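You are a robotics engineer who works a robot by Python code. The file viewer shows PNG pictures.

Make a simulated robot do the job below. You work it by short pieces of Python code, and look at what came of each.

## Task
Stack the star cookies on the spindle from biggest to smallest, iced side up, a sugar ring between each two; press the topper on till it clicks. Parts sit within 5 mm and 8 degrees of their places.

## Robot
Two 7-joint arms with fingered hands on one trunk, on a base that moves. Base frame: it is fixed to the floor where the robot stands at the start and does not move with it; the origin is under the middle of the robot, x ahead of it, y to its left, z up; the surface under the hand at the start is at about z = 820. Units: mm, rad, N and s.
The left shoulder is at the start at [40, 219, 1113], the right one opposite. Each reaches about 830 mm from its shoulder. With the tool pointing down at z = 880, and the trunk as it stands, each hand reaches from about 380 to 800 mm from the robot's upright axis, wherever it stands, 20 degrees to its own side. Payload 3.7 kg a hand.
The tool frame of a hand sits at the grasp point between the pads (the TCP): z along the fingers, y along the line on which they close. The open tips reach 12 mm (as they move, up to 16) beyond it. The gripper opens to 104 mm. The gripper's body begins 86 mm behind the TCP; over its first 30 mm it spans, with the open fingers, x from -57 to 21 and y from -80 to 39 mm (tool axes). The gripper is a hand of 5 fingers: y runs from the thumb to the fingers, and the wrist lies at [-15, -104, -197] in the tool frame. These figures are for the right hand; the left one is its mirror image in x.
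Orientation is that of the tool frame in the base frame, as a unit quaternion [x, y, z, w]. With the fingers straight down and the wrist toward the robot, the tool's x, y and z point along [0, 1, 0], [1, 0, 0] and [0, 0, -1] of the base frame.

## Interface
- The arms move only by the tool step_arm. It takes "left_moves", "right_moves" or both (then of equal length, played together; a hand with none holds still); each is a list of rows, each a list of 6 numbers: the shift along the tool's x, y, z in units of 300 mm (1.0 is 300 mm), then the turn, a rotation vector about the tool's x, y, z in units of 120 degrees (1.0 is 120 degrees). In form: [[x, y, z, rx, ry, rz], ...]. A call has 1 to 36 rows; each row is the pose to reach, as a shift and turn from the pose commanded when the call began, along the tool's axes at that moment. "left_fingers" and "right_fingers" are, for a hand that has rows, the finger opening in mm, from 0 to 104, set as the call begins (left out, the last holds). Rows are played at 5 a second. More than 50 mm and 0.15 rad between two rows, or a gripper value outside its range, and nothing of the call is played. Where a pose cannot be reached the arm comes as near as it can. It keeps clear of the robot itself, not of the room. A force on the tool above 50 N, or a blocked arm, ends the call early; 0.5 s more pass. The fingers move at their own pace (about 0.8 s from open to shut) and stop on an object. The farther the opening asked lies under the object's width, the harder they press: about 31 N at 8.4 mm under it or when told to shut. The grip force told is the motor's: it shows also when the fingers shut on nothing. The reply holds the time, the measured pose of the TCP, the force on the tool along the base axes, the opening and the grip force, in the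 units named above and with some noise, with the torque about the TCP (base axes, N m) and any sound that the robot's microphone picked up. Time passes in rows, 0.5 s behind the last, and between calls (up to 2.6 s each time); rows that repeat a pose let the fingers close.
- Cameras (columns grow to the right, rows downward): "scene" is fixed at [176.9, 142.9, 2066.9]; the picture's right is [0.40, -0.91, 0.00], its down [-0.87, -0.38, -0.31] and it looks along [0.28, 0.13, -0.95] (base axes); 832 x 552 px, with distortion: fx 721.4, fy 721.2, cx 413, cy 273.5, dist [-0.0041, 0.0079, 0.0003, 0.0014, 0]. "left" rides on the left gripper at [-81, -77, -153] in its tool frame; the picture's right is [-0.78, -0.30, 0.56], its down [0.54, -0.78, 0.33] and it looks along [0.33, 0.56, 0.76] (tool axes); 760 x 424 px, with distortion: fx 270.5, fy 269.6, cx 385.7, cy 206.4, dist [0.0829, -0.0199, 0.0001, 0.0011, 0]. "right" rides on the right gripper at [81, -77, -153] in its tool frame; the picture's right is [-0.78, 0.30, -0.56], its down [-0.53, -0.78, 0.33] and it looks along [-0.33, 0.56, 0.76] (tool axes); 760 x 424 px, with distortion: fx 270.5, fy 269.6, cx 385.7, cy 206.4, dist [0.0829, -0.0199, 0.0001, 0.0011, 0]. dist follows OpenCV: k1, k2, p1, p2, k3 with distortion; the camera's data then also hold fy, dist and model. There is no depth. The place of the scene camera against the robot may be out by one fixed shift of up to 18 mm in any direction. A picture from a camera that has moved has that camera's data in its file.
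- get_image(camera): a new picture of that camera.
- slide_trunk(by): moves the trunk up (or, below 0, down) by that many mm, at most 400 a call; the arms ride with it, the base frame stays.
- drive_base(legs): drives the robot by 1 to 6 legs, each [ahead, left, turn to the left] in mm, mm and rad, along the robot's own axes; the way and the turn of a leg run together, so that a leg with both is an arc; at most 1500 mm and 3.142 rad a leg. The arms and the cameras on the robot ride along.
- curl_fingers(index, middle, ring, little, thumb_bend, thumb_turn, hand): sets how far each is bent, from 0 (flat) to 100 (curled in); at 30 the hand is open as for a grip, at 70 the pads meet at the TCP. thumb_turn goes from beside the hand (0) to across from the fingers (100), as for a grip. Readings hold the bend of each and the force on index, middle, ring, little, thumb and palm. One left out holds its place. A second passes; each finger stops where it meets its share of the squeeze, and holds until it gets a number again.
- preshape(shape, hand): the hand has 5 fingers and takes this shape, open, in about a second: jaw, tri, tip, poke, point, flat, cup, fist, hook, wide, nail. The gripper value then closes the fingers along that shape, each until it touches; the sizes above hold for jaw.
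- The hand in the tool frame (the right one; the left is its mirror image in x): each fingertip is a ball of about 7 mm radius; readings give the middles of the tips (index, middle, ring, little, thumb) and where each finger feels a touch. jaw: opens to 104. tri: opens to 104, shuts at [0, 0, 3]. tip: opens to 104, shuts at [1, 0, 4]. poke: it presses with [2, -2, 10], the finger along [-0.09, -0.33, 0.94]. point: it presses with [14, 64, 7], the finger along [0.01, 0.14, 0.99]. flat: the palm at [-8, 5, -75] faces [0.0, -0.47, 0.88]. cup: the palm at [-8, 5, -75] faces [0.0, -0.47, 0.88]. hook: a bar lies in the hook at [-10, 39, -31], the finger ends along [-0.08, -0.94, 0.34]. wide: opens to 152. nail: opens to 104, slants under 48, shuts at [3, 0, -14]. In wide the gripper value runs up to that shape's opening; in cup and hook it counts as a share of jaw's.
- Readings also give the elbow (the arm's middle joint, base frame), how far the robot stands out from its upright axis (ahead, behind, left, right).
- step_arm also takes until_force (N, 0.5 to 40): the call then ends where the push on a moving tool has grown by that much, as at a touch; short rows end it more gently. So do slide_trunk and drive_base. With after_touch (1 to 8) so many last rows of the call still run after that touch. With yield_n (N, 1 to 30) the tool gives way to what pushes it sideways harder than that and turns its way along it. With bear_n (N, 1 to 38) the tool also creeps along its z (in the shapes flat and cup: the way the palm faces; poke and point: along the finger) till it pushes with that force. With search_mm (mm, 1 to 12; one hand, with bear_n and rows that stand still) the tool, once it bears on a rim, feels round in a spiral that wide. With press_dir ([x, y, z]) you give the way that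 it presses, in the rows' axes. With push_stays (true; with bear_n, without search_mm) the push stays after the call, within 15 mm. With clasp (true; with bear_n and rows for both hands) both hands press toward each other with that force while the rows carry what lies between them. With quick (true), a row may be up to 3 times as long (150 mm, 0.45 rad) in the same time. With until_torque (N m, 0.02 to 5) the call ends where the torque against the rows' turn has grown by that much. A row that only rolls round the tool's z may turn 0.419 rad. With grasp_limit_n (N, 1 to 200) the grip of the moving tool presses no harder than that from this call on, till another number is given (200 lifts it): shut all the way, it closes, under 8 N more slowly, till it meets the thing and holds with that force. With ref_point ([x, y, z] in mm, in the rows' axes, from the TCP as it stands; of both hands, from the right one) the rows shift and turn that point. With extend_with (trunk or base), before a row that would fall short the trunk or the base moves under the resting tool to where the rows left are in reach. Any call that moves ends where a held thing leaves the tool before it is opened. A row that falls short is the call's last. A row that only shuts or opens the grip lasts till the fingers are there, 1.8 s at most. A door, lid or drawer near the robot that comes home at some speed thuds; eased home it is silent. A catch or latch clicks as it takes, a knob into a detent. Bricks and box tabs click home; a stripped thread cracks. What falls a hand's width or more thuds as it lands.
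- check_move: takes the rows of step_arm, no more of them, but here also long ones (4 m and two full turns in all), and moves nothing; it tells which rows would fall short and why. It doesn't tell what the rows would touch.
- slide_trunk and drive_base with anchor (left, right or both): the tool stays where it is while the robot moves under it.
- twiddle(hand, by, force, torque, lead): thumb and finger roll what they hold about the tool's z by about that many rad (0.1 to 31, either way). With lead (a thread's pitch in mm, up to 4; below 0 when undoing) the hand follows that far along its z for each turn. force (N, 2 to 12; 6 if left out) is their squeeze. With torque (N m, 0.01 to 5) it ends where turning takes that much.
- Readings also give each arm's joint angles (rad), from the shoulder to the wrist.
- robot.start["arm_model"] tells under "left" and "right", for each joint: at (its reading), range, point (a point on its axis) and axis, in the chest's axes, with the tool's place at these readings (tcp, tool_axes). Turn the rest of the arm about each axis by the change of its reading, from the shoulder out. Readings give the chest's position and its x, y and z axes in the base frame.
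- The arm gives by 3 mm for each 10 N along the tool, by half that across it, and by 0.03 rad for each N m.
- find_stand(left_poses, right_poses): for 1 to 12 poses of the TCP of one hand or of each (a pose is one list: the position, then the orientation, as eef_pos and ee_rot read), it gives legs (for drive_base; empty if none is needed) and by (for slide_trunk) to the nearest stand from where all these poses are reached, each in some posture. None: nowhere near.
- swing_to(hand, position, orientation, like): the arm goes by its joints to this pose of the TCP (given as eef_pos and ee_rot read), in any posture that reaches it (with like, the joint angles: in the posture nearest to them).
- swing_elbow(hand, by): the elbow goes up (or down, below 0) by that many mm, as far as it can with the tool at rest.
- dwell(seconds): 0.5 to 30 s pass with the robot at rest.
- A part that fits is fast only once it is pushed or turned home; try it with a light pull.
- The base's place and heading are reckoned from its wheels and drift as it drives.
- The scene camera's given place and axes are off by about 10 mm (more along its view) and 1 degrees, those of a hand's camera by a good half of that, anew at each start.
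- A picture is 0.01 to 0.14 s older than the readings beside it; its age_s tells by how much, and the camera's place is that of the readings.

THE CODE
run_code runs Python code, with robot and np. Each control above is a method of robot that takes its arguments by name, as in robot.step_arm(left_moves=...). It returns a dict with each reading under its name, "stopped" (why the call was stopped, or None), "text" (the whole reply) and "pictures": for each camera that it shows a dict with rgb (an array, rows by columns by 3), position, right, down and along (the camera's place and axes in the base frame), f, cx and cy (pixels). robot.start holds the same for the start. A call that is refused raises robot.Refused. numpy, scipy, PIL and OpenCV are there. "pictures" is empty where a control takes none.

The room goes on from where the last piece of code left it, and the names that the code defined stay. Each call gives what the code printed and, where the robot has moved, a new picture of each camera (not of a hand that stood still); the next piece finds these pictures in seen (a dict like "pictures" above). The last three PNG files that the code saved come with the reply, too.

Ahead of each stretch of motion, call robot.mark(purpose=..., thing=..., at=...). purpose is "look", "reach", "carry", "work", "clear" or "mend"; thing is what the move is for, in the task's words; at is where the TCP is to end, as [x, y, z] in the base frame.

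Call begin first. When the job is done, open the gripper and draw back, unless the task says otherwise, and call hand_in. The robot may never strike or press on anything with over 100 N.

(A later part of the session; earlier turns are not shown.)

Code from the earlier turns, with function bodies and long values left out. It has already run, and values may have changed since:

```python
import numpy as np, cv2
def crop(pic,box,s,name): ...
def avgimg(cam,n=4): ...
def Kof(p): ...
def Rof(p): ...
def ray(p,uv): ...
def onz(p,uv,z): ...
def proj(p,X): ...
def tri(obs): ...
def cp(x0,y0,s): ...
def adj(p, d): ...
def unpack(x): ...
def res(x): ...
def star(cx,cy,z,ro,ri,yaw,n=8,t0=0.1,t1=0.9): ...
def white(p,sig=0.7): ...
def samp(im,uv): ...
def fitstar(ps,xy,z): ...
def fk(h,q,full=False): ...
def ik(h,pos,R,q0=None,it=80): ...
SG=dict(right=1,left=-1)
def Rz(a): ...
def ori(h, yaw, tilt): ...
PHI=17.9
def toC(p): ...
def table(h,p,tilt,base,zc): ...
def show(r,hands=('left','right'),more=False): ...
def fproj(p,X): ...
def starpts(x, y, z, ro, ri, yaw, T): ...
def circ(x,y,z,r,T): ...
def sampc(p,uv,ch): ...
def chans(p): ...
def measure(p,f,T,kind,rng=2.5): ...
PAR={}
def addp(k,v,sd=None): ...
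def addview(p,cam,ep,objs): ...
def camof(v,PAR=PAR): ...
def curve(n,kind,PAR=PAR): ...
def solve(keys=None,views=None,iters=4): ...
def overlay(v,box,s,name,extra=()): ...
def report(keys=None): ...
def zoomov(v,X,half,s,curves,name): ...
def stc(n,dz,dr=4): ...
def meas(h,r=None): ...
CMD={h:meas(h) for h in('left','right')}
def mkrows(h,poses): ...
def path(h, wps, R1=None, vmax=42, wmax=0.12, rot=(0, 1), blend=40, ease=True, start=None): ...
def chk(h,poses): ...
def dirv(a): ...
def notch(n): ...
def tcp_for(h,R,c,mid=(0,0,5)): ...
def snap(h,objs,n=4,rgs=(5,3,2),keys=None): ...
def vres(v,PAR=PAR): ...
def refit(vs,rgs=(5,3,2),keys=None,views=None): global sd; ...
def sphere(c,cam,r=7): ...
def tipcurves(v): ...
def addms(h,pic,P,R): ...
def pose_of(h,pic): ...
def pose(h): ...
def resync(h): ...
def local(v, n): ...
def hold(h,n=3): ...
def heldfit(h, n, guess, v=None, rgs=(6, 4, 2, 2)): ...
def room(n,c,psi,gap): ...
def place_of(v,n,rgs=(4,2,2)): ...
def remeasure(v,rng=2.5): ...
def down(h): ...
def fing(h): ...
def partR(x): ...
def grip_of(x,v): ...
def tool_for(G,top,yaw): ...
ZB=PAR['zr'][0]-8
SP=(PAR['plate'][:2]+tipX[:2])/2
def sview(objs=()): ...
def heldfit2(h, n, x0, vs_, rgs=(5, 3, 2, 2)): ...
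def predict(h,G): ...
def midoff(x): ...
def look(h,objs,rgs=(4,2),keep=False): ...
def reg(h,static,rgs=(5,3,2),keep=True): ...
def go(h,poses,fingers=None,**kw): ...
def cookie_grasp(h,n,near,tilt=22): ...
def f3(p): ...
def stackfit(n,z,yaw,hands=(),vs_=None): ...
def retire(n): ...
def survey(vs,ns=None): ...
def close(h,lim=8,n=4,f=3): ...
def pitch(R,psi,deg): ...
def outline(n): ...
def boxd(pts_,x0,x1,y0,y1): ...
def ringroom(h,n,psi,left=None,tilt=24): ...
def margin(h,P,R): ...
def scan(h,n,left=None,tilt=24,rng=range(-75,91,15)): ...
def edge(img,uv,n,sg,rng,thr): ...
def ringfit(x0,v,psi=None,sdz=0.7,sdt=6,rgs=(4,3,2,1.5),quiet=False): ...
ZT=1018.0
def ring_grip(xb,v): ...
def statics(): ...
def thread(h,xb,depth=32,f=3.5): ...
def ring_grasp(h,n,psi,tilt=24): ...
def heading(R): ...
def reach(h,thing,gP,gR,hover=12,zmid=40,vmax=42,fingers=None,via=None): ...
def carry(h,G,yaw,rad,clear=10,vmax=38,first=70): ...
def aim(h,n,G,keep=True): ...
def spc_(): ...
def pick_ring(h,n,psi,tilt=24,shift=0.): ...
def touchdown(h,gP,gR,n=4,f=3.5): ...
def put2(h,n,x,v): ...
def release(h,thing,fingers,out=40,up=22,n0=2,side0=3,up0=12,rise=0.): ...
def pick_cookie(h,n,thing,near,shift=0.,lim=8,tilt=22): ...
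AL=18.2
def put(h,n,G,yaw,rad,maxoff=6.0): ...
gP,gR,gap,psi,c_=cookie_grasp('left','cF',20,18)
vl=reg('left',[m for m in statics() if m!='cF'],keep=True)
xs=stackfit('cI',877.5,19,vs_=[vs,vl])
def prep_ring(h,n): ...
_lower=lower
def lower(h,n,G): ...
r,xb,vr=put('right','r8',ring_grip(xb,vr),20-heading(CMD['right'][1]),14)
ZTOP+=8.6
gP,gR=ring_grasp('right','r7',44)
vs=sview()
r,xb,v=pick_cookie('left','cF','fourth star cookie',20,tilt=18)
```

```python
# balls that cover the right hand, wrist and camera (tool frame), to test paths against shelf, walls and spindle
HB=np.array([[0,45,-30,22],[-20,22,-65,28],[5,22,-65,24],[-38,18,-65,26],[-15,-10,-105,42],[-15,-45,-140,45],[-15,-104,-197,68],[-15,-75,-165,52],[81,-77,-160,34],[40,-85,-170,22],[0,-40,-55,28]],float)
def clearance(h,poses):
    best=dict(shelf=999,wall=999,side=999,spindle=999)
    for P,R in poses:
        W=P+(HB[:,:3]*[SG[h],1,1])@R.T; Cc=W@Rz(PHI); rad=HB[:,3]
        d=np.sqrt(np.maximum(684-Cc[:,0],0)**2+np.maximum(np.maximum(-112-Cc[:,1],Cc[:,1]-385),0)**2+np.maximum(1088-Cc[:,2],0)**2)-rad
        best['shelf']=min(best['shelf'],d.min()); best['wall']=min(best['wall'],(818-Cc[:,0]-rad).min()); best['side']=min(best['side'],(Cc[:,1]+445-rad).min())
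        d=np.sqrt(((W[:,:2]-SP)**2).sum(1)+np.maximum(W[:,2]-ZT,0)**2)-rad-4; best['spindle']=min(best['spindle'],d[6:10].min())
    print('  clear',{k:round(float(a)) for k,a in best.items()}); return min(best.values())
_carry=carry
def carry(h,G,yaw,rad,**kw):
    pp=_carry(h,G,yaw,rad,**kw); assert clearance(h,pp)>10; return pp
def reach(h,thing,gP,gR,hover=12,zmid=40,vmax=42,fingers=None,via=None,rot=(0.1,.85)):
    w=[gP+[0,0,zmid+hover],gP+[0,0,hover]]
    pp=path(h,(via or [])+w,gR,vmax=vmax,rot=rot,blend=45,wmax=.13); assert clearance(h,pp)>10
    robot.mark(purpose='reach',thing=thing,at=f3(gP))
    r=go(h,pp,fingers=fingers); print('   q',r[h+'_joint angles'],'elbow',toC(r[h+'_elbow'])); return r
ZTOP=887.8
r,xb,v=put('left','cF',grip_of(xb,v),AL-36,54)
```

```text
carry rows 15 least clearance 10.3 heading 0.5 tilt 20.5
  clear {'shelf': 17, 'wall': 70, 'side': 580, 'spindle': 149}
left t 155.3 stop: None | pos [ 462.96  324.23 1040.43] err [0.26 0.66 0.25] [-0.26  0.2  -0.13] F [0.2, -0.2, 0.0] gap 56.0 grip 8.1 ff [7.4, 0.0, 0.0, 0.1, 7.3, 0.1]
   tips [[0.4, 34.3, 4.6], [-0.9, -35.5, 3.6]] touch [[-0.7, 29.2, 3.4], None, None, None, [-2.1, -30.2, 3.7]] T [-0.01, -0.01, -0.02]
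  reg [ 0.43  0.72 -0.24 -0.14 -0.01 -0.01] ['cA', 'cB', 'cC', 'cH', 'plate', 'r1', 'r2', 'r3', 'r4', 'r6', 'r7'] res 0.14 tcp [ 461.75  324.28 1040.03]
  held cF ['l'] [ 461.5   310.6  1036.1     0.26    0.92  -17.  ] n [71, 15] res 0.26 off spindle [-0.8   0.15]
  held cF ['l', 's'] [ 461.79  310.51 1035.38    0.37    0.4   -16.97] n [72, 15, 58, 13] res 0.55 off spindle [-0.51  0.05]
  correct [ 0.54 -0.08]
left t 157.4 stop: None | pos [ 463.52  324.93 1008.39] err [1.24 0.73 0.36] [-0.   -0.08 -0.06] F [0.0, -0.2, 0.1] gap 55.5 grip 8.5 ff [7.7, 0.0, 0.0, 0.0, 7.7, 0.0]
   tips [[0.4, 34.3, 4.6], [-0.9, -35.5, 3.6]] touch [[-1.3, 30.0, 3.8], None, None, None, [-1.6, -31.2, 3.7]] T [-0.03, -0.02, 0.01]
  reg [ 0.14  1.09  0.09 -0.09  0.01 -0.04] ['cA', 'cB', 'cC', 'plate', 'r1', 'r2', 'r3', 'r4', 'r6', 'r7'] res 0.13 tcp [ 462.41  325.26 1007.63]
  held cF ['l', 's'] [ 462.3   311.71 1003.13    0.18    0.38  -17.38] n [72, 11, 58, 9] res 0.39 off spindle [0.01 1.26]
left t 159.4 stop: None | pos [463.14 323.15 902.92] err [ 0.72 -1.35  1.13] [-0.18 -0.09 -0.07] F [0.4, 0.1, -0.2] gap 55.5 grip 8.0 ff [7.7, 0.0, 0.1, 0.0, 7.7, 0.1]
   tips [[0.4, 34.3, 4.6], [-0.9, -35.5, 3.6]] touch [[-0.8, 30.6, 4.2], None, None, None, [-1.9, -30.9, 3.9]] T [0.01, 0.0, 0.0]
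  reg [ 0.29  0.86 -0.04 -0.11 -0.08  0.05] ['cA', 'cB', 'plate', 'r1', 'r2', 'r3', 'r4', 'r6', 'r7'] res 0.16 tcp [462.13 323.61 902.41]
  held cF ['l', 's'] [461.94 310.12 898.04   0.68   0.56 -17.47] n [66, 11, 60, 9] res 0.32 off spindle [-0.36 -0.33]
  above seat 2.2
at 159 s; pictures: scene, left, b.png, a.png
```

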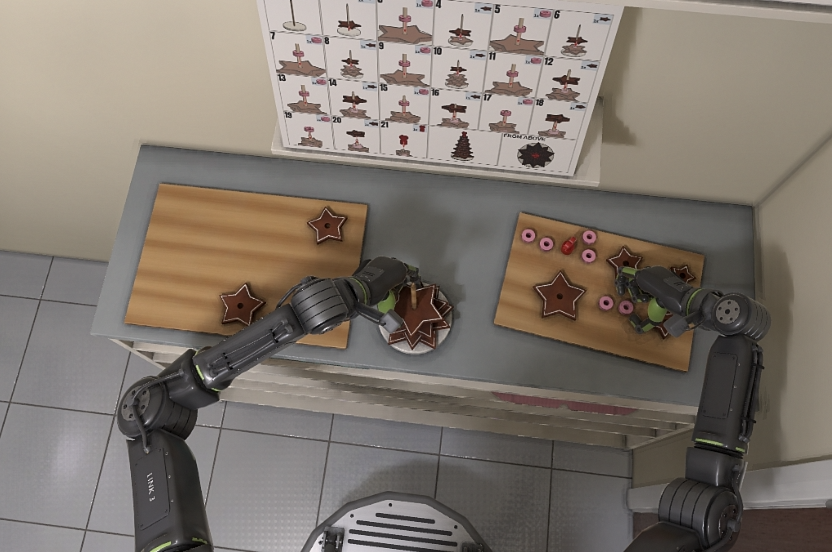

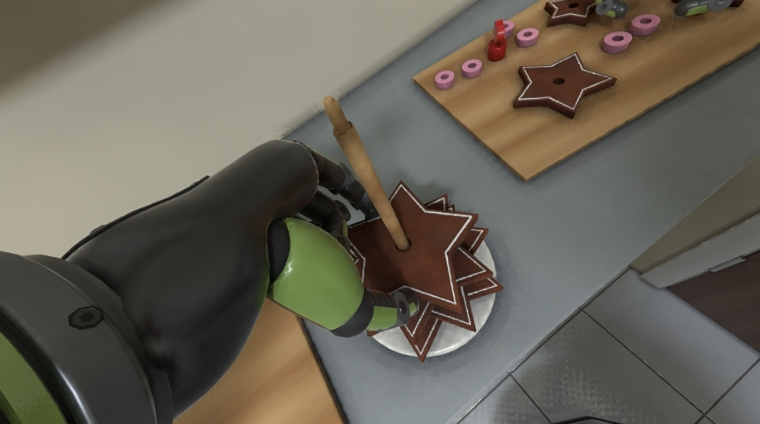

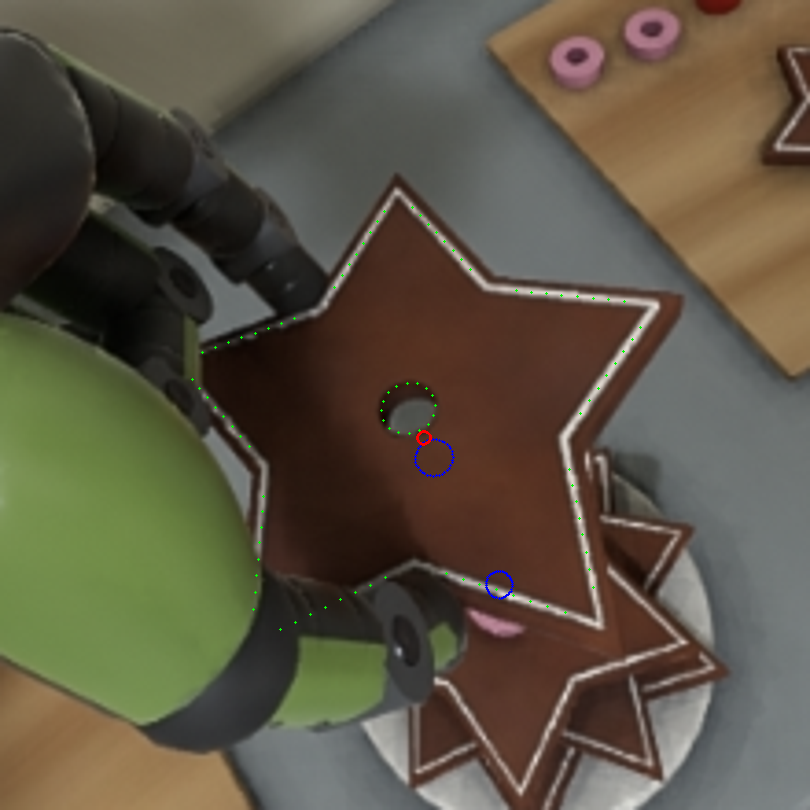

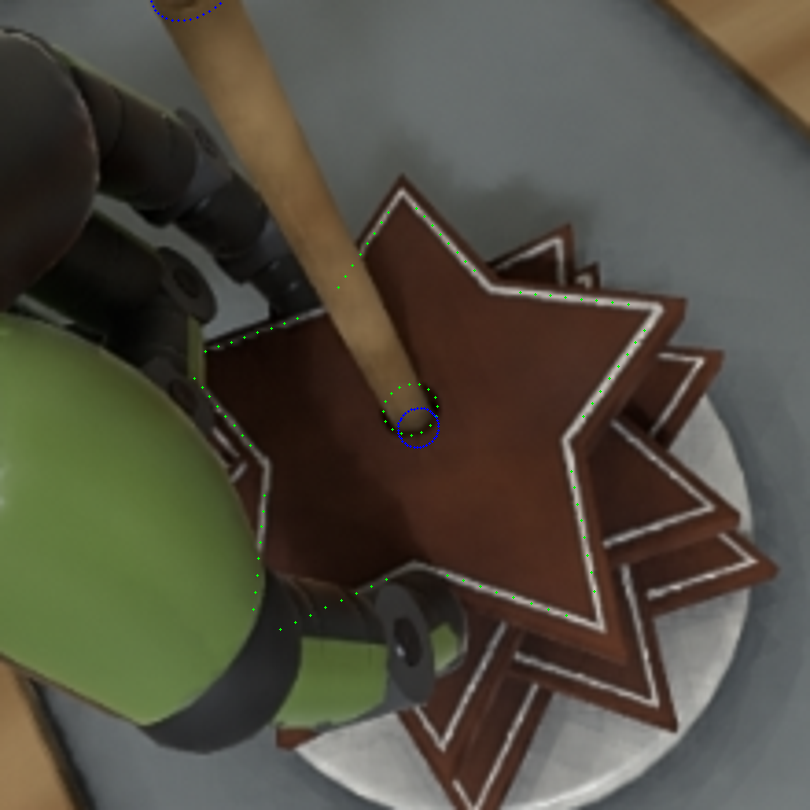

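```python
release('left','fourth star cookie',66,out=30,up=28,up0=17,rise=-1.0)
gP,gR,gap,psi,c_=cookie_grasp('left','cJ',30,13); print(gP,gap,psi,margin('left',gP,gR))
reach('left','sixth star cookie',gP,gR,hover=14,zmid=35)
vs=sview(); survey(vs)
vl=reg('left',[m for m in statics() if m!='cJ'],keep=True)
xs=stackfit('cF',896.5,-17.5,vs_=[vs,vl]); ZTOP=xs[2]
if prep_ring('right','r7'): r,xb,vr=pick_ring('right','r7',44)
```

```text
left t 161.5 stop: None | pos [462.95 352.85 931.19] err [ 1.03 -0.76  0.78] [-0.09 -0.12  0.05] F [0.5, 0.3, 0.0] gap 66.3 grip 0.1 ff [0.1, 0.0, 0.0, 0.0, 0.0, 0.0]
[346.01 608.54 836.95] 49.52611163901467 34.2640907384167 0.6436196070209728
  clear {'shelf': 103, 'wall': 202, 'side': 618, 'spindle': 86}
left t 164.5 stop: None | pos [345.34 609.76 850.3 ] err [-0.67  1.22 -0.65] [ 0.24 -0.25 -0.1 ] F [0.4, -0.2, 0.5] gap 66.3 grip 0.0 ff [0.0, 0.1, 0.1, 0.0, 0.1, 0.1]
   q [0.808, 1.19, -0.878, 1.897, 0.894, -1.066, 1.059] elbow [ 142.81  651.02 1029.9 ]
  survey cA:0.1(39) cB:0.1(24) cC:0.2(11) cD:0.2(27) cH:0.1(40) cJ:0.1(30) r1:0.1(24) r2:0.0(24) r3:0.0(24) r4:0.1(24) r6:0.1(24) r7:0.7(24)
  reg [-0.88  0.26 -0.06  0.04 -0.05 -0.02] ['cH'] res 0.15 tcp [344.95 610.65 850.65]
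  held cF ['s', 'l'] [462.11 310.59 898.16   0.22   0.36 -17.02] n [77, 6, 0, 0] res 0.23 off spindle [-0.19  0.14]
  reg [-0.31  0.15 -0.34  0.1   0.05  0.  ] ['cA', 'cC', 'r1', 'r2', 'r3', 'r4', 'r6'] res 0.17 tcp [628.88 -13.08 835.2 ]
  ring [631.18 -18.82 835.19  -0.61   2.26] [12, 8, 15, 15, 25] res 0.19 off spindle [ 168.88 -329.27]
right t 166.1 stop: None | pos [630.74 -17.01 821.55] err [ 0.93 -1.77 -4.14] [-0.09 -0.21 -0.05] F [0.8, -0.4, 3.1] gap 35.9 grip 0.1 ff [1.5, 0.0, 0.0, 0.0, 2.9, 0.1]
   tips [[3.1, 25.6, -13.3], [1.7, -25.6, -15.1]] touch [[-3.5, 20.0, -8.2], None, None, None, [-1.9, -28.1, -7.3]] T [-0.03, 0.05, -0.04]
  reg [-1.27 -1.4  -0.08  0.06  0.05 -0.03] ['cA', 'cC', 'r1', 'r2', 'r3', 'r4', 'r6'] res 0.21 tcp [630.3  -15.24 822.21]
  height over plan 0.0
  ring [631.15 -18.82 835.2   -1.56   2.28] [8, 6, 14, 14, 26] res 0.15 off spindle [ 168.85 -329.27]
  ring from mid [ 0.33 -0.33  1.23]
right t 167.4 stop: None | pos [628.69 -15.74 821.82] err [-1.6  -0.5  -0.39] [-0.05  0.18 -0.07] F [-1.7, -1.5, 4.0] gap 18.6 grip 4.6 ff [5.7, 0.0, 0.1, 0.0, 7.7, 0.1]
   tips [[2.8, 14.3, -14.0], [2.7, -18.5, -15.1]] touch [[1.8, 10.7, -11.1], None, None, None, [1.3, -15.9, -12.0]] T [-0.02, 0.03, -0.01]
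  reg [ 0.7  -0.05  0.57  0.1   0.08 -0.13] ['cA', 'cC', 'r1', 'r2', 'r3', 'r4', 'r6'] res 0.2 tcp [629.95 -15.69 821.69]
  ring [629.77 -19.68 835.22  -1.5    2.04] [11, 6, 14, 14, 26] res 0.31 off spindle [ 167.47 -330.13]
right t 168.5 stop: None | pos [629.75 -16.85 839.4 ] err [-0.2  -1.16 -2.29] [-0.01  0.08  0.  ] F [0.3, -0.2, -0.3] gap 17.7 grip 2.7 ff [3.7, 0.0, 0.1, 0.0, 3.7, 0.0]
   tips [[3.3, 15.8, -13.4], [2.7, -18.5, -15.1]] touch [[2.9, 9.5, -13.3], None, None, None, [2.3, -12.9, -15.1]] T [0.04, 0.03, -0.02]
  reg [-0.87 -1.43  0.18  0.03  0.02 -0.04] ['cA', 'cC', 'r1', 'r2', 'r3', 'r4', 'r6'] res 0.2 tcp [629.64 -15.18 839.88]
  ring [629.4  -19.59 852.99  -1.73   2.11] [11, 6, 14, 14, 26] res 0.34 off spindle [ 167.1  -330.04]
at 168 s; pictures: scene, right, left, a.png
```

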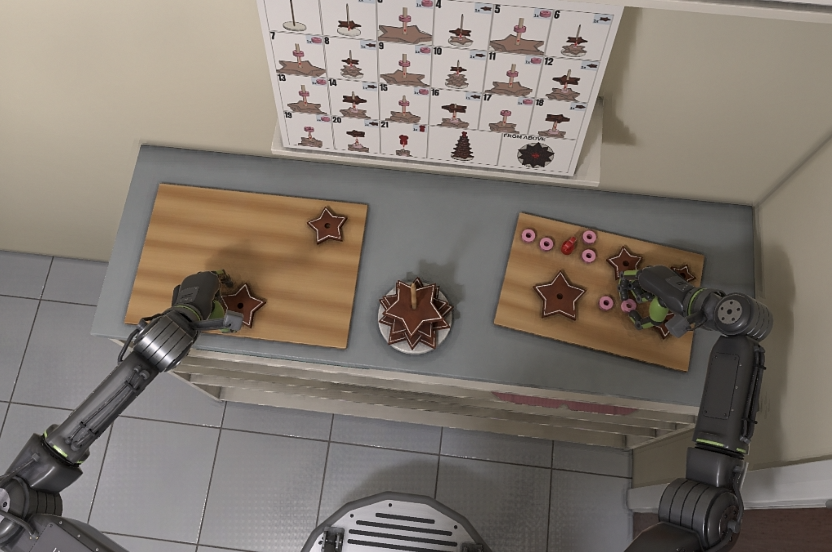

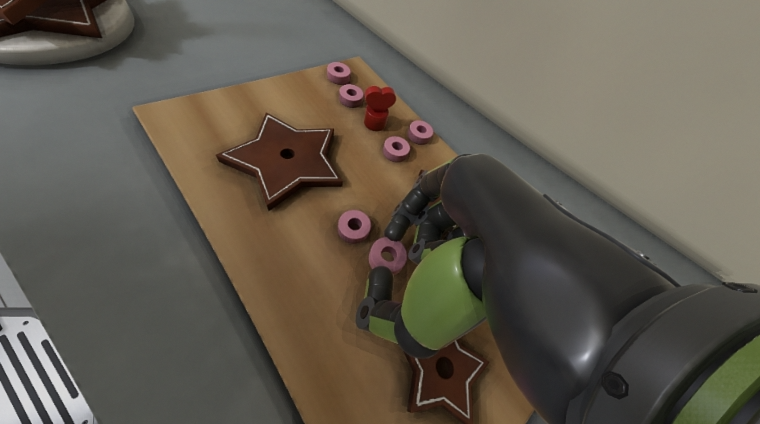

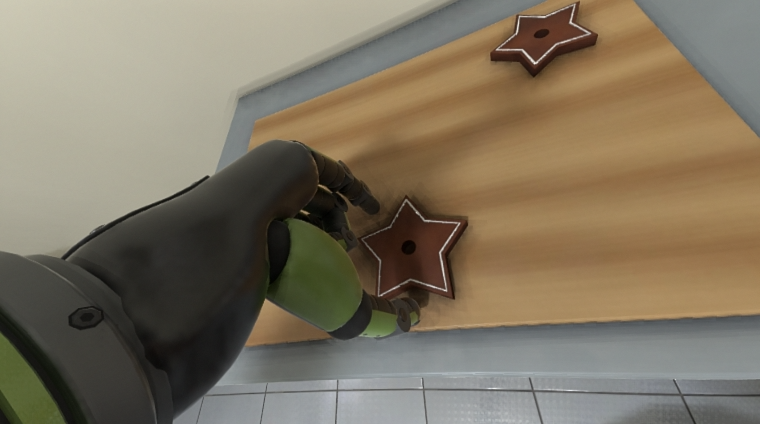

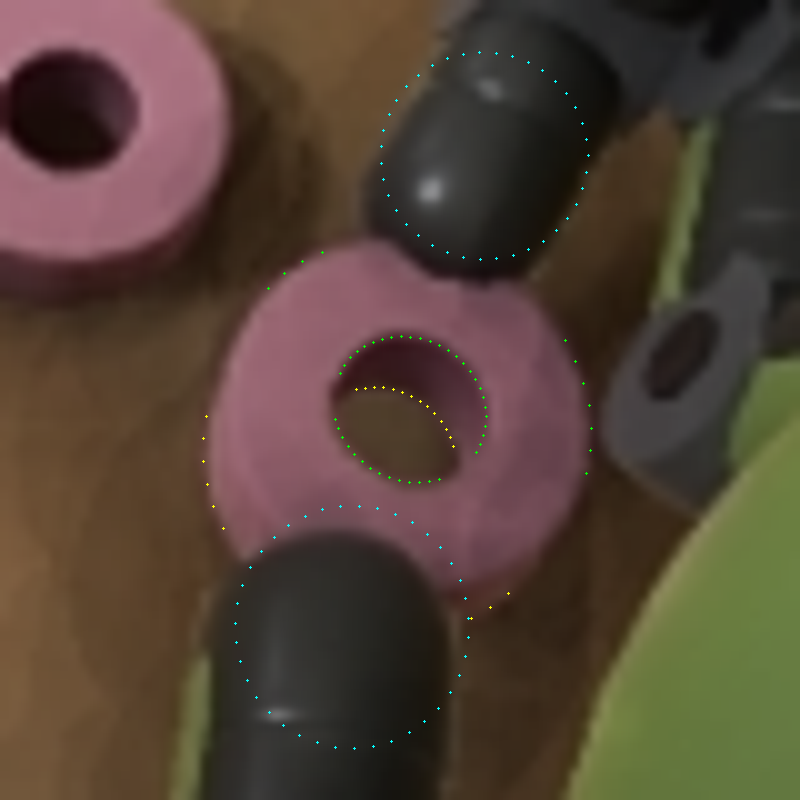

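```python
def lower(h,n,G): return _lower(h,n,G,above=2.0)
ZTOP=897.7
r,xb,vr=put('right','r7',ring_grip(xb,vr),28-heading(CMD['right'][1]),14)
for near in (0,70):
    gP,gR,gap,psi,c_=cookie_grasp('right','cA',near,15); print(gP,gap,psi,room('cA',c_,psi,68),margin('right',gP,gR),[margin('right',np.r_[SP,z],ori('right',psi-2,17)) for z in(1040,920)])
```

```text
carry rows 16 least clearance 10.3 heading 28.0 tilt 23.8
  clear {'shelf': 69, 'wall': 155, 'side': 41, 'spindle': 127}
right t 172.8 stop: None | pos [ 464.81  311.71 1023.18] err [ 1.07 -2.91  0.28] [ 0.18 -0.03 -0.07] F [0.1, 0.9, 0.9] gap 17.2 grip 3.0 ff [4.7, 0.0, 0.0, 0.0, 4.6, 0.0]
   tips [[3.3, 15.8, -13.4], [1.3, -18.5, -14.6]] touch [[2.4, 10.2, -12.6], None, None, None, [1.0, -12.6, -13.6]] T [0.0, -0.02, -0.02]
  reg [ 0.53 -0.87 -0.34  0.12  0.01 -0.02] ['cH', 'cJ', 'plate'] res 0.15 tcp [ 465.74  312.09 1024.17]
  ring [ 465.06  308.18 1035.62    0.93    0.57] [11, 8, 15, 15, 23] res 0.41 off spindle [ 2.76 -2.27]
  correct [-2.72  2.21]
right t 174.9 stop: None | pos [461.52 314.49 991.06] err [-1.5   0.2  -1.11] [-0.1   0.1  -0.05] F [-0.3, 0.0, 0.3] gap 16.6 grip 3.1 ff [4.3, 0.0, 0.1, 0.1, 4.3, 0.0]
   tips [[3.3, 15.8, -13.4], [3.1, -18.4, -14.0]] touch [[3.2, 9.7, -11.9], None, None, None, [3.2, -12.6, -14.9]] T [0.03, 0.0, 0.01]
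  reg [ 0.75 -0.8  -0.11  0.11  0.02 -0.04] ['cH', 'cJ', 'plate'] res 0.17 tcp [462.7  314.69 991.88]
  ring [ 461.84  311.19 1003.09    2.31   -0.11] [10, 8, 2, 16, 17] res 0.6 off spindle [-0.46  0.74]
right t 176.7 stop: None | pos [462.45 313.62 896.16] err [-0.52 -0.53 -0.33] [-0.09  0.09 -0.  ] F [-0.8, 0.0, -0.6] gap 17.4 grip 3.2 ff [4.4, 0.0, 0.0, 0.1, 4.5, 0.0]
   tips [[3.3, 15.8, -13.4], [3.0, -18.6, -14.9]] touch [[2.9, 9.8, -11.7], None, None, None, [1.1, -13.0, -14.0]] T [0.01, 0.01, 0.0]
  reg [ 0.95 -0.51 -0.    0.06  0.01 -0.04] ['cH', 'cJ', 'plate'] res 0.19 tcp [463.53 313.43 896.7 ]
  ring [463.08 309.92 907.85   5.22  -1.58] [10, 8, 3, 15, 15] res 0.5 off spindle [ 0.79 -0.53]
  above seat 2.2
[601.53  81.41 836.95] 54.91430202323966 1.7043161609259165 [(np.float64(33.1), 'r4'), (np.float64(70.4), 'r6')] 0.8312916628927025 [np.float64(0.38736342923171163), np.float64(0.3900375507613838)]
[612.98  90.26 836.95] 54.91430202323966 73.70431616092591 [(np.float64(44.9), 'r2'), (np.float64(21.2), 'r6')] 0.5932346913826037 [np.float64(0.625338395969615), np.float64(0.7644665888491495)]
at 177 s; pictures: scene, right, b.png, a.png
```

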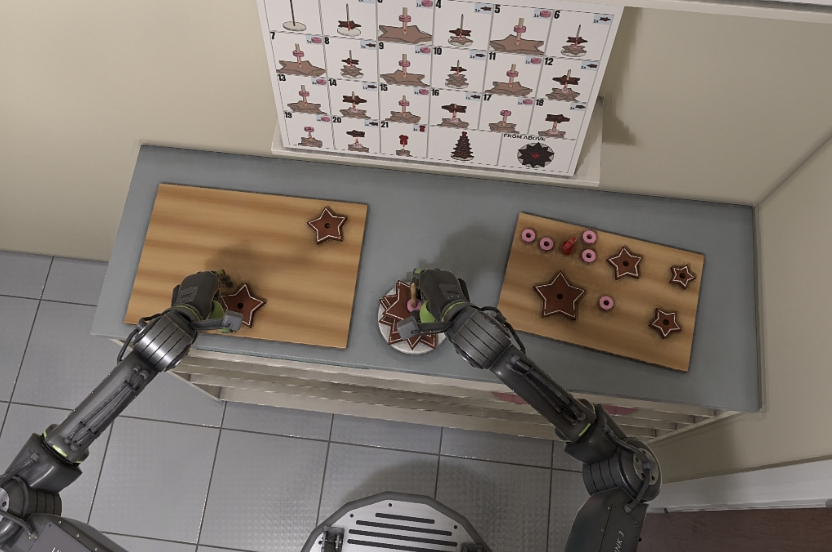

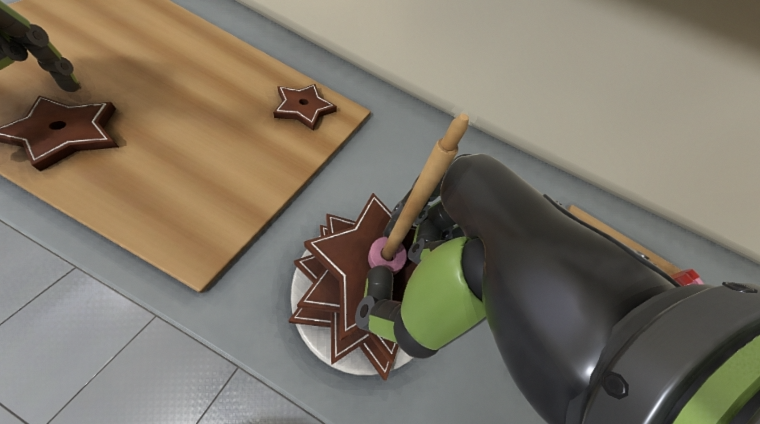

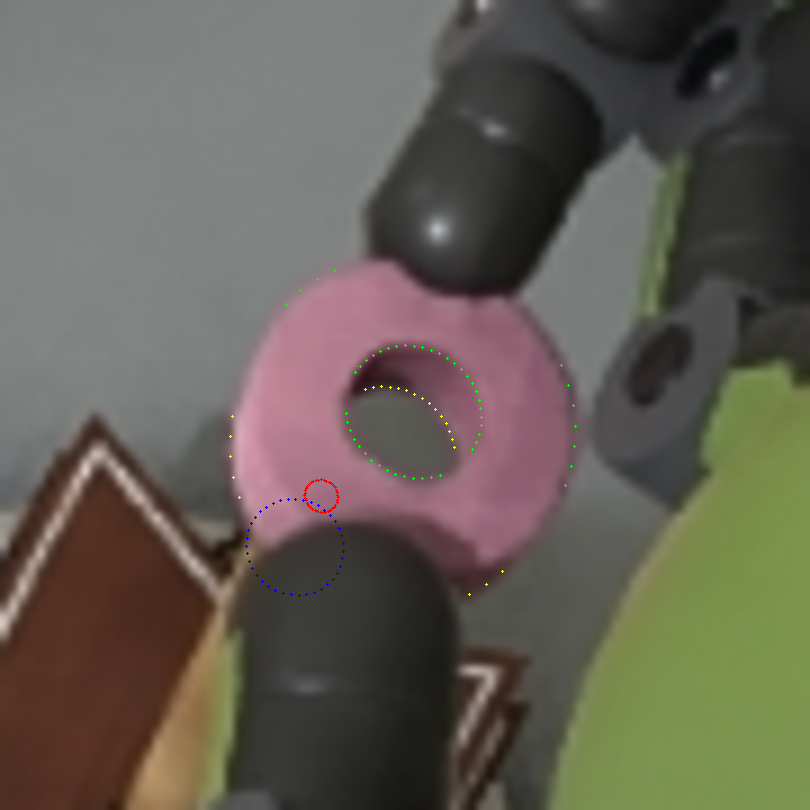

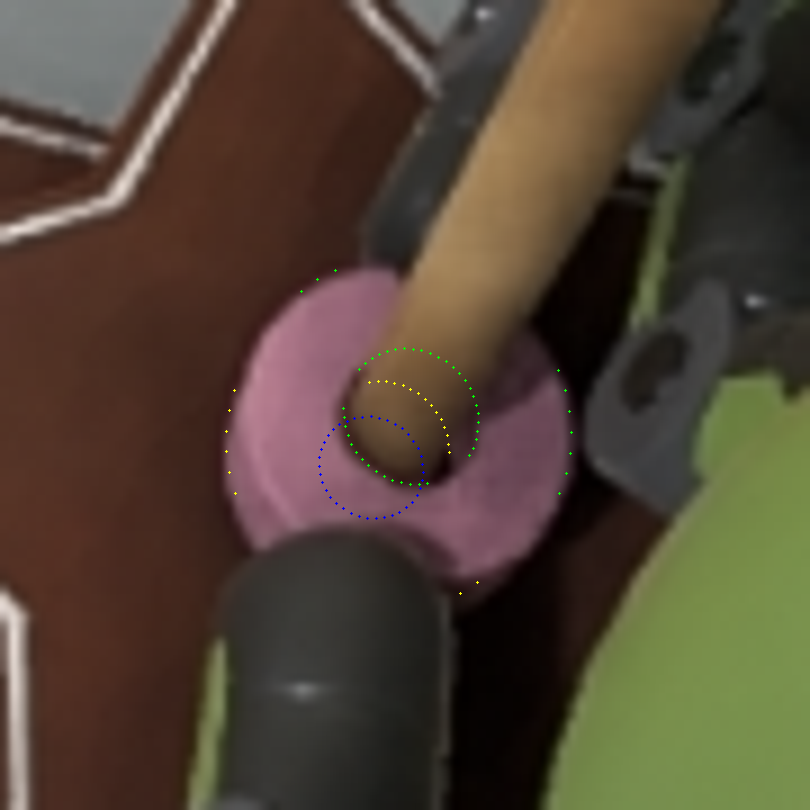

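```python
release('right','sugar ring',36,rise=-0.5,out=75,up=36)
ZTOP=906.7
gP,gR,gap,psi,c_=cookie_grasp('right','cA',0,15); gP=gP+[0,0,3]
robot.mark(purpose='reach',thing='fifth star cookie',at=f3(gP))
last=robot.preshape(shape='tip',hand='right'); resync('right')
reach('right','fifth star cookie',gP,gR,hover=12,zmid=40,fingers=69); fing('right')
vs=sview(); survey(vs); stackfit('cF',897.7,-17,vs_=[vs])
v=reg('right',[m for m in statics() if m!='cA']); print(PAR['cA']); 
zoomov(v,v['pose'][0],110,5,tipcurves(v)+[(curve('cA','ice')(np.arange(0,10,.2)),(0,255,0))],'a.png');
```

```text
right t 179.3 stop: None | pos [498.43 246.94 933.11] err [-0.3  -0.26  0.41] [-0.02  0.1  -0.03] F [-0.5, 0.8, 0.7] gap 35.7 grip 0.1 ff [0.0, 0.1, 0.0, 0.0, 0.1, 0.1]
  clear {'shelf': 104, 'wall': 158, 'side': 236, 'spindle': 101}
right t 182.9 stop: None | pos [600.75  82.93 851.08] err [-0.78  1.51 -0.87] [ 0.05 -0.04  0.16] F [0.3, 0.6, -0.4] gap 74.0 grip 0.0 ff [0.1, 0.1, 0.1, 0.1, 0.0, 0.0]
   q [0.867, 0.789, -0.784, 1.651, 0.733, -1.239, 0.998] elbow [ 233.57 -290.34  974.6 ]
   tips [[0.1, 41.3, 5.8], [0.6, -43.4, 2.7]] touch None T [0.01, -0.02, 0.01]
  survey cA:0.2(18) cB:0.1(40) cC:0.1(40) cD:0.1(39) cH:0.1(40) cJ:0.1(30) r1:0.1(24) r2:0.0(24) r3:0.0(24) r4:0.1(24) r6:--
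  held cF ['s'] [461.94 310.5  898.62   0.15   0.63 -17.  ] n [78, 16] res 0.26 off spindle [-0.36  0.05]
  reg [ 0.41  1.04 -0.06 -0.08  0.03 -0.03] ['r1', 'r2', 'r3', 'r4'] res 0.17 tcp [599.88  81.88 850.75]
[601.16  93.72  19.7   44.33  25.73]
at 183 s; pictures: scene, right, a.png
```

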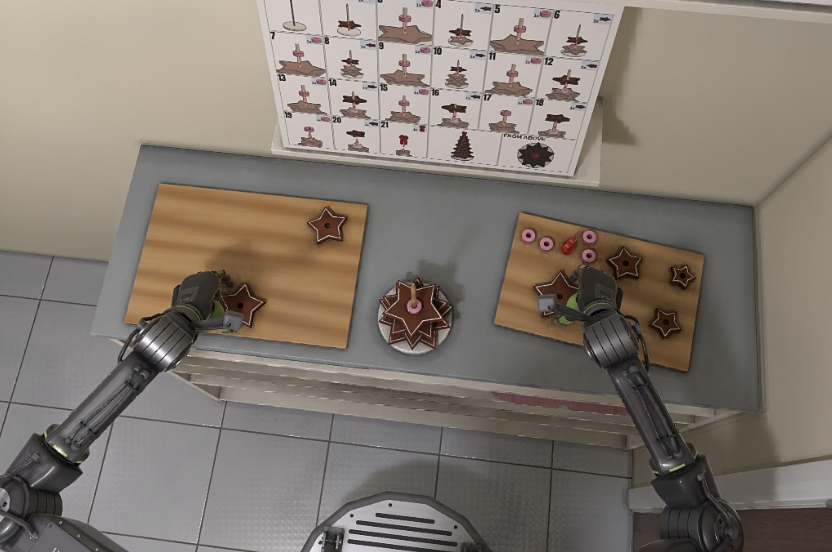

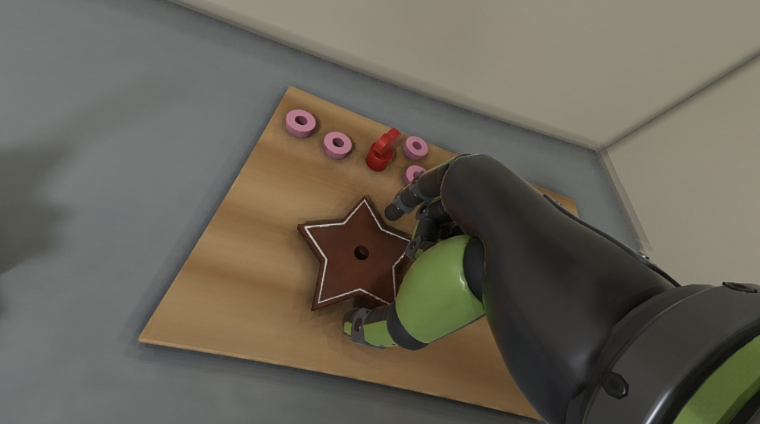

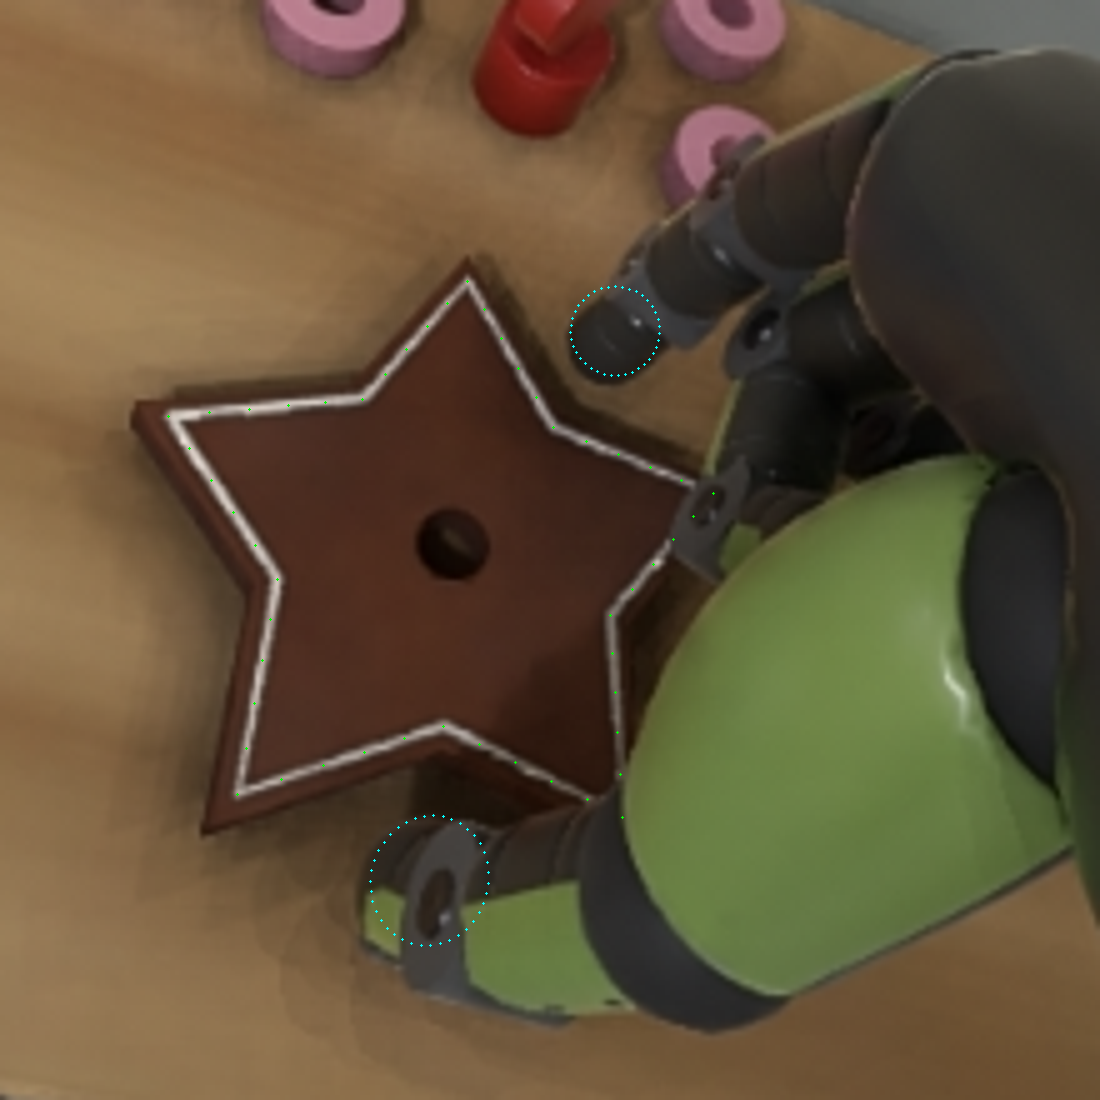

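```python
DZ={'left':2.,'right':3.}
r,xb,v=pick_cookie('right','cA','fifth star cookie',0,shift=1.5,tilt=15)
```

```text
reg [ 0.41  1.05 -0.06 -0.08  0.03 -0.03] ['r1', 'r2', 'r3', 'r4'] res 0.17 tcp [599.87  81.88 850.75]
  part cA [601.29  93.73  19.78] [40]
right t 184.6 stop: None | pos [604.01  81.83 840.27] err [ 0.84  0.36 -3.18] [0.1  0.23 0.05] F [0.7, -0.8, 4.1] gap 71.4 grip 0.0 ff [0.0, 0.0, 0.0, 0.1, 4.1, 0.0]
   tips [[0.0, 40.3, 3.7], [-0.4, -41.9, 1.7]] touch [None, None, None, None, [-5.3, -46.6, 10.6]] T [-0.03, 0.17, 0.01]
  reg [-0.24  0.2  -0.56 -0.01  0.01 -0.06] ['r1', 'r2', 'r3', 'r4'] res 0.19 tcp [603.47  81.96 840.57]
  height over plan 0.6 aside [0.3  0.48]
right t 186.1 stop: None | pos [603.66  82.34 840.3 ] err [ 0.2   0.39 -0.27] [-0.09 -0.27 -0.05] F [0.0, -0.3, 3.4] gap 53.4 grip 6.8 ff [1.7, 0.0, 0.0, 0.0, 3.9, 0.0]
   tips [[-0.5, 30.2, 3.8], [0.3, -38.7, 3.8]] touch [[-1.3, 27.9, 7.6], None, None, None, [-2.6, -39.2, 9.0]] T [0.03, 0.07, 0.01]
  reg [ 0.1  -0.35 -0.36  0.01 -0.    0.01] ['r1', 'r2', 'r3', 'r4'] res 0.16 tcp [603.77  82.47 840.79]
  part cA [598.21  94.7   19.63] [36]
right t 187.4 stop: None | pos [602.79  82.26 862.15] err [-0.98 -0.22 -3.64] [ 0.07  0.08 -0.07] F [-0.6, 0.0, -0.2] gap 50.0 grip 7.7 ff [7.9, 0.1, 0.1, 0.0, 7.9, 0.0]
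   tips [[-0.5, 27.6, 3.8], [0.8, -37.7, 3.1]] touch [[-0.7, 24.9, 3.8], None, None, None, [1.0, -31.8, 3.6]] T [-0.02, -0.01, 0.03]
  reg [ 0.36 -0.16 -0.35  0.02  0.04 -0.08] ['r1', 'r2', 'r3', 'r4'] res 0.17 tcp [602.96  81.91 862.72]
  held cA ['r'] [596.68  93.99 857.89  -1.59   0.09  19.3 ] n [73, 16] res 0.25 off spindle [ 134.38 -216.46]
  from tcp [-6.28 12.08 -4.83]
at 187 s; pictures: scene, right, b.png
```

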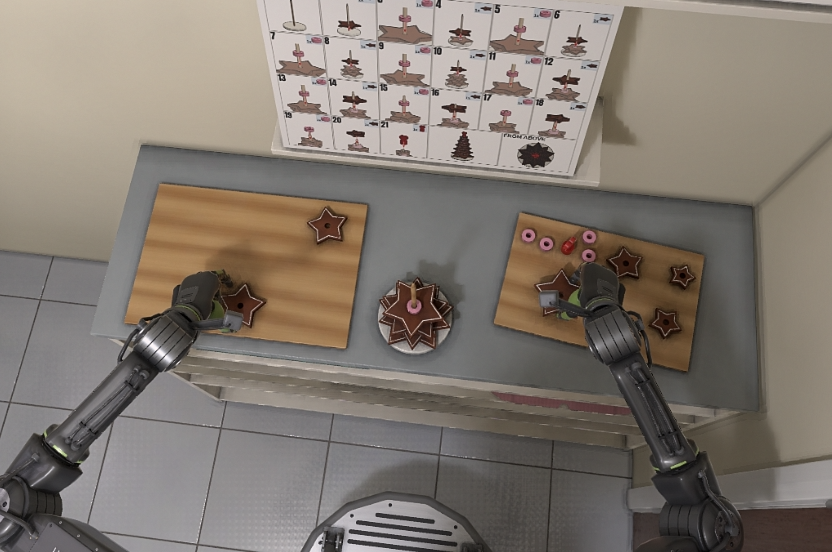

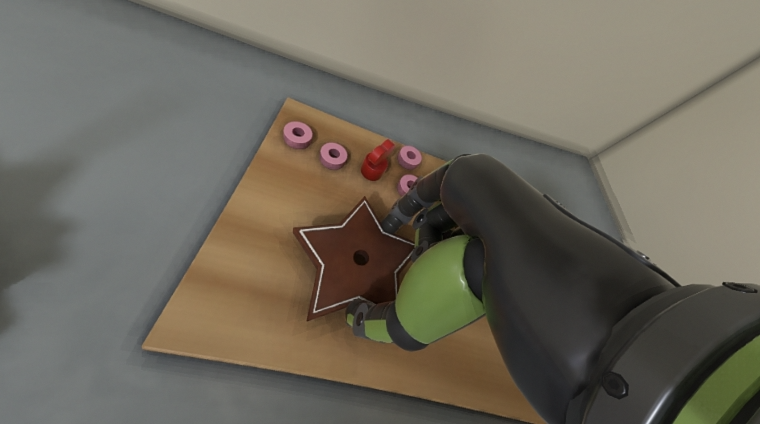

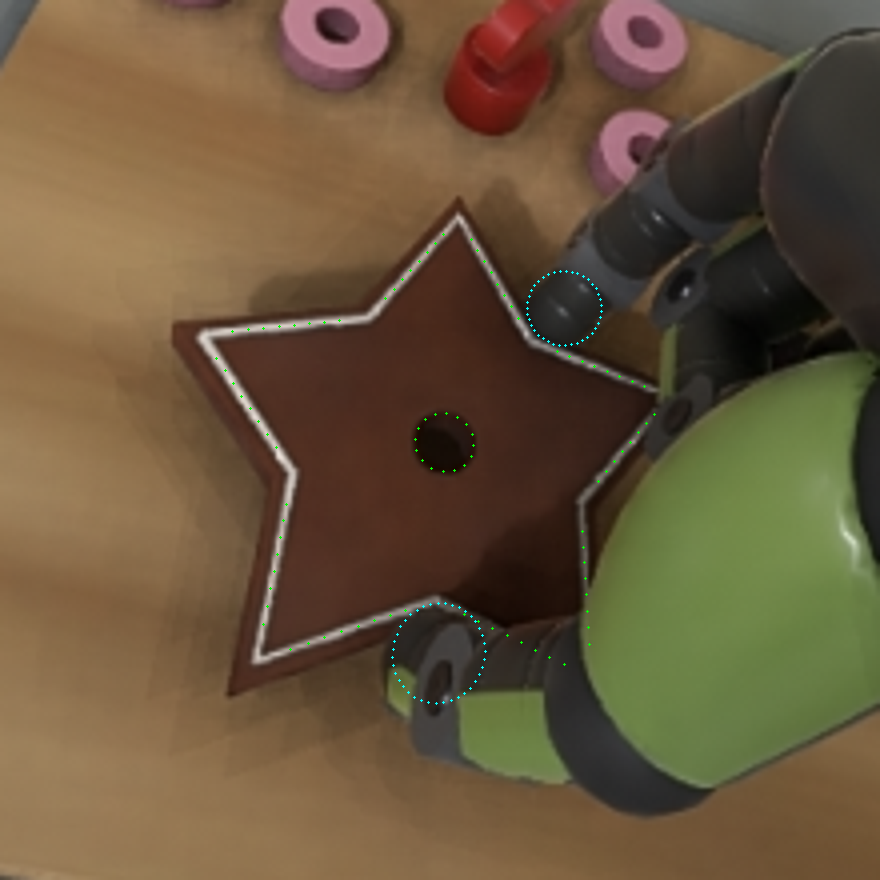

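```python
def close(h,lim=8,n=4,f=3):
    r=go(h,hold(h,n+(1 if lim>6 else 0)),fingers=0,grasp_limit_n=lim,bear_n=f,press_dir=down(h)); fing(h); ff=r[h+'_finger forces']
    if min(ff[0],ff[4])<0.6*lim: r=go(h,hold(h,2),bear_n=f,press_dir=down(h)); fing(h)
    return r
r,xb,v=put('right','cA',grip_of(xb,v),AL,49)
scan('right','r6',rng=range(-70,61,10))
```

```text
carry rows 13 least clearance 10.3 heading 0.7 tilt 16.6
  clear {'shelf': 61, 'wall': 156, 'side': 237, 'spindle': 147}
right t 190.9 stop: None | pos [ 469.58  297.66 1043.18] err [ 1.24 -0.46  2.68] [0.26 0.14 0.05] F [-0.2, 0.5, 0.1] gap 49.7 grip 7.5 ff [8.1, 0.1, 0.1, 0.1, 7.9, 0.1]
   tips [[-0.5, 27.6, 3.8], [0.8, -37.7, 3.1]] touch [[-0.7, 24.1, 3.3], None, None, None, [0.8, -31.9, 2.8]] T [-0.03, -0.01, 0.0]
  reg [ 0.27  0.18 -0.08  0.01  0.   -0.05] ['cH', 'cJ', 'plate'] res 0.11 tcp [ 469.53  297.34 1043.27]
  held cA ['r'] [ 463.53  309.75 1038.64   -0.14   -0.05   18.32] n [73, 15] res 0.25 off spindle [ 1.23 -0.7 ]
  held cA ['r', 's'] [ 463.56  309.74 1038.56   -0.16   -0.08   18.3 ] n [73, 15, 33, 7] res 0.29 off spindle [ 1.27 -0.71]
  correct [-1.27  0.72]
right t 193.2 stop: None | pos [ 467.51  298.   1004.96] err [-0.75 -0.06 -2.31] [ 0.02  0.02 -0.08] F [0.7, 0.4, 0.5] gap 49.7 grip 8.5 ff [8.3, 0.0, 0.1, 0.0, 8.1, 0.0]
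   tips [[-0.5, 27.6, 3.8], [-0.5, -36.3, 3.0]] touch [[0.6, 24.1, 4.1], None, None, None, [0.1, -31.7, 3.4]] T [0.0, 0.03, 0.0]
  reg [ 0.31 -0.31 -0.31  0.06 -0.03 -0.02] ['cH', 'plate'] res 0.21 tcp [ 467.82  298.05 1005.5 ]
  held cA ['r', 's'] [ 461.86  309.73 1000.11   -0.88   -0.71   19.56] n [73, 11, 34, 3] res 0.43 off spindle [-0.44 -0.72]
right t 194.7 stop: None | pos [469.55 298.53 923.06] err [1.5  0.02 0.97] [ 0.01  0.1  -0.03] F [-0.7, -0.5, -0.4] gap 49.1 grip 7.9 ff [7.4, 0.0, 0.0, 0.0, 8.1, 0.0]
   tips [[-0.5, 27.6, 3.8], [-0.1, -38.2, 2.7]] touch [[0.5, 22.6, 4.3], None, None, None, [1.2, -32.1, 2.4]] T [0.02, 0.0, 0.0]
  reg [ 0.09 -0.05 -0.12  0.03 -0.03 -0.07] ['cB', 'cD', 'cH', 'plate', 'r3'] res 0.23 tcp [469.63 298.56 923.23]
  held cA ['r', 's'] [463.42 310.86 918.66   0.63  -0.03  18.64] n [72, 9, 38, 0] res 0.28 off spindle [1.12 0.4 ]
  above seat 4.0
r6 -70: 39 cB/idx m0.23 | -60: 35 cB/idx m0.35 | -50: 28 cC/kn m0.49 | -40: 18 cC/kn m0.64 | -30: 13 cC/kn m0.79 | -20: 13 cB/idx m0.87 | -10: 11 cB/idx m0.92 | 0: 12 cB/idx m0.99 | 10: 11 cB/idx m1.08 | 20: 14 cB/idx m1.17 | 30: 11 cB/kn m1.06 | 40: 4 cB/kn m0.91 | 50: -1 cB/kn m0.75 | 60: -9 cB/kn m0.44
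at 195 s; pictures: scene, right, b.png, a.png
```

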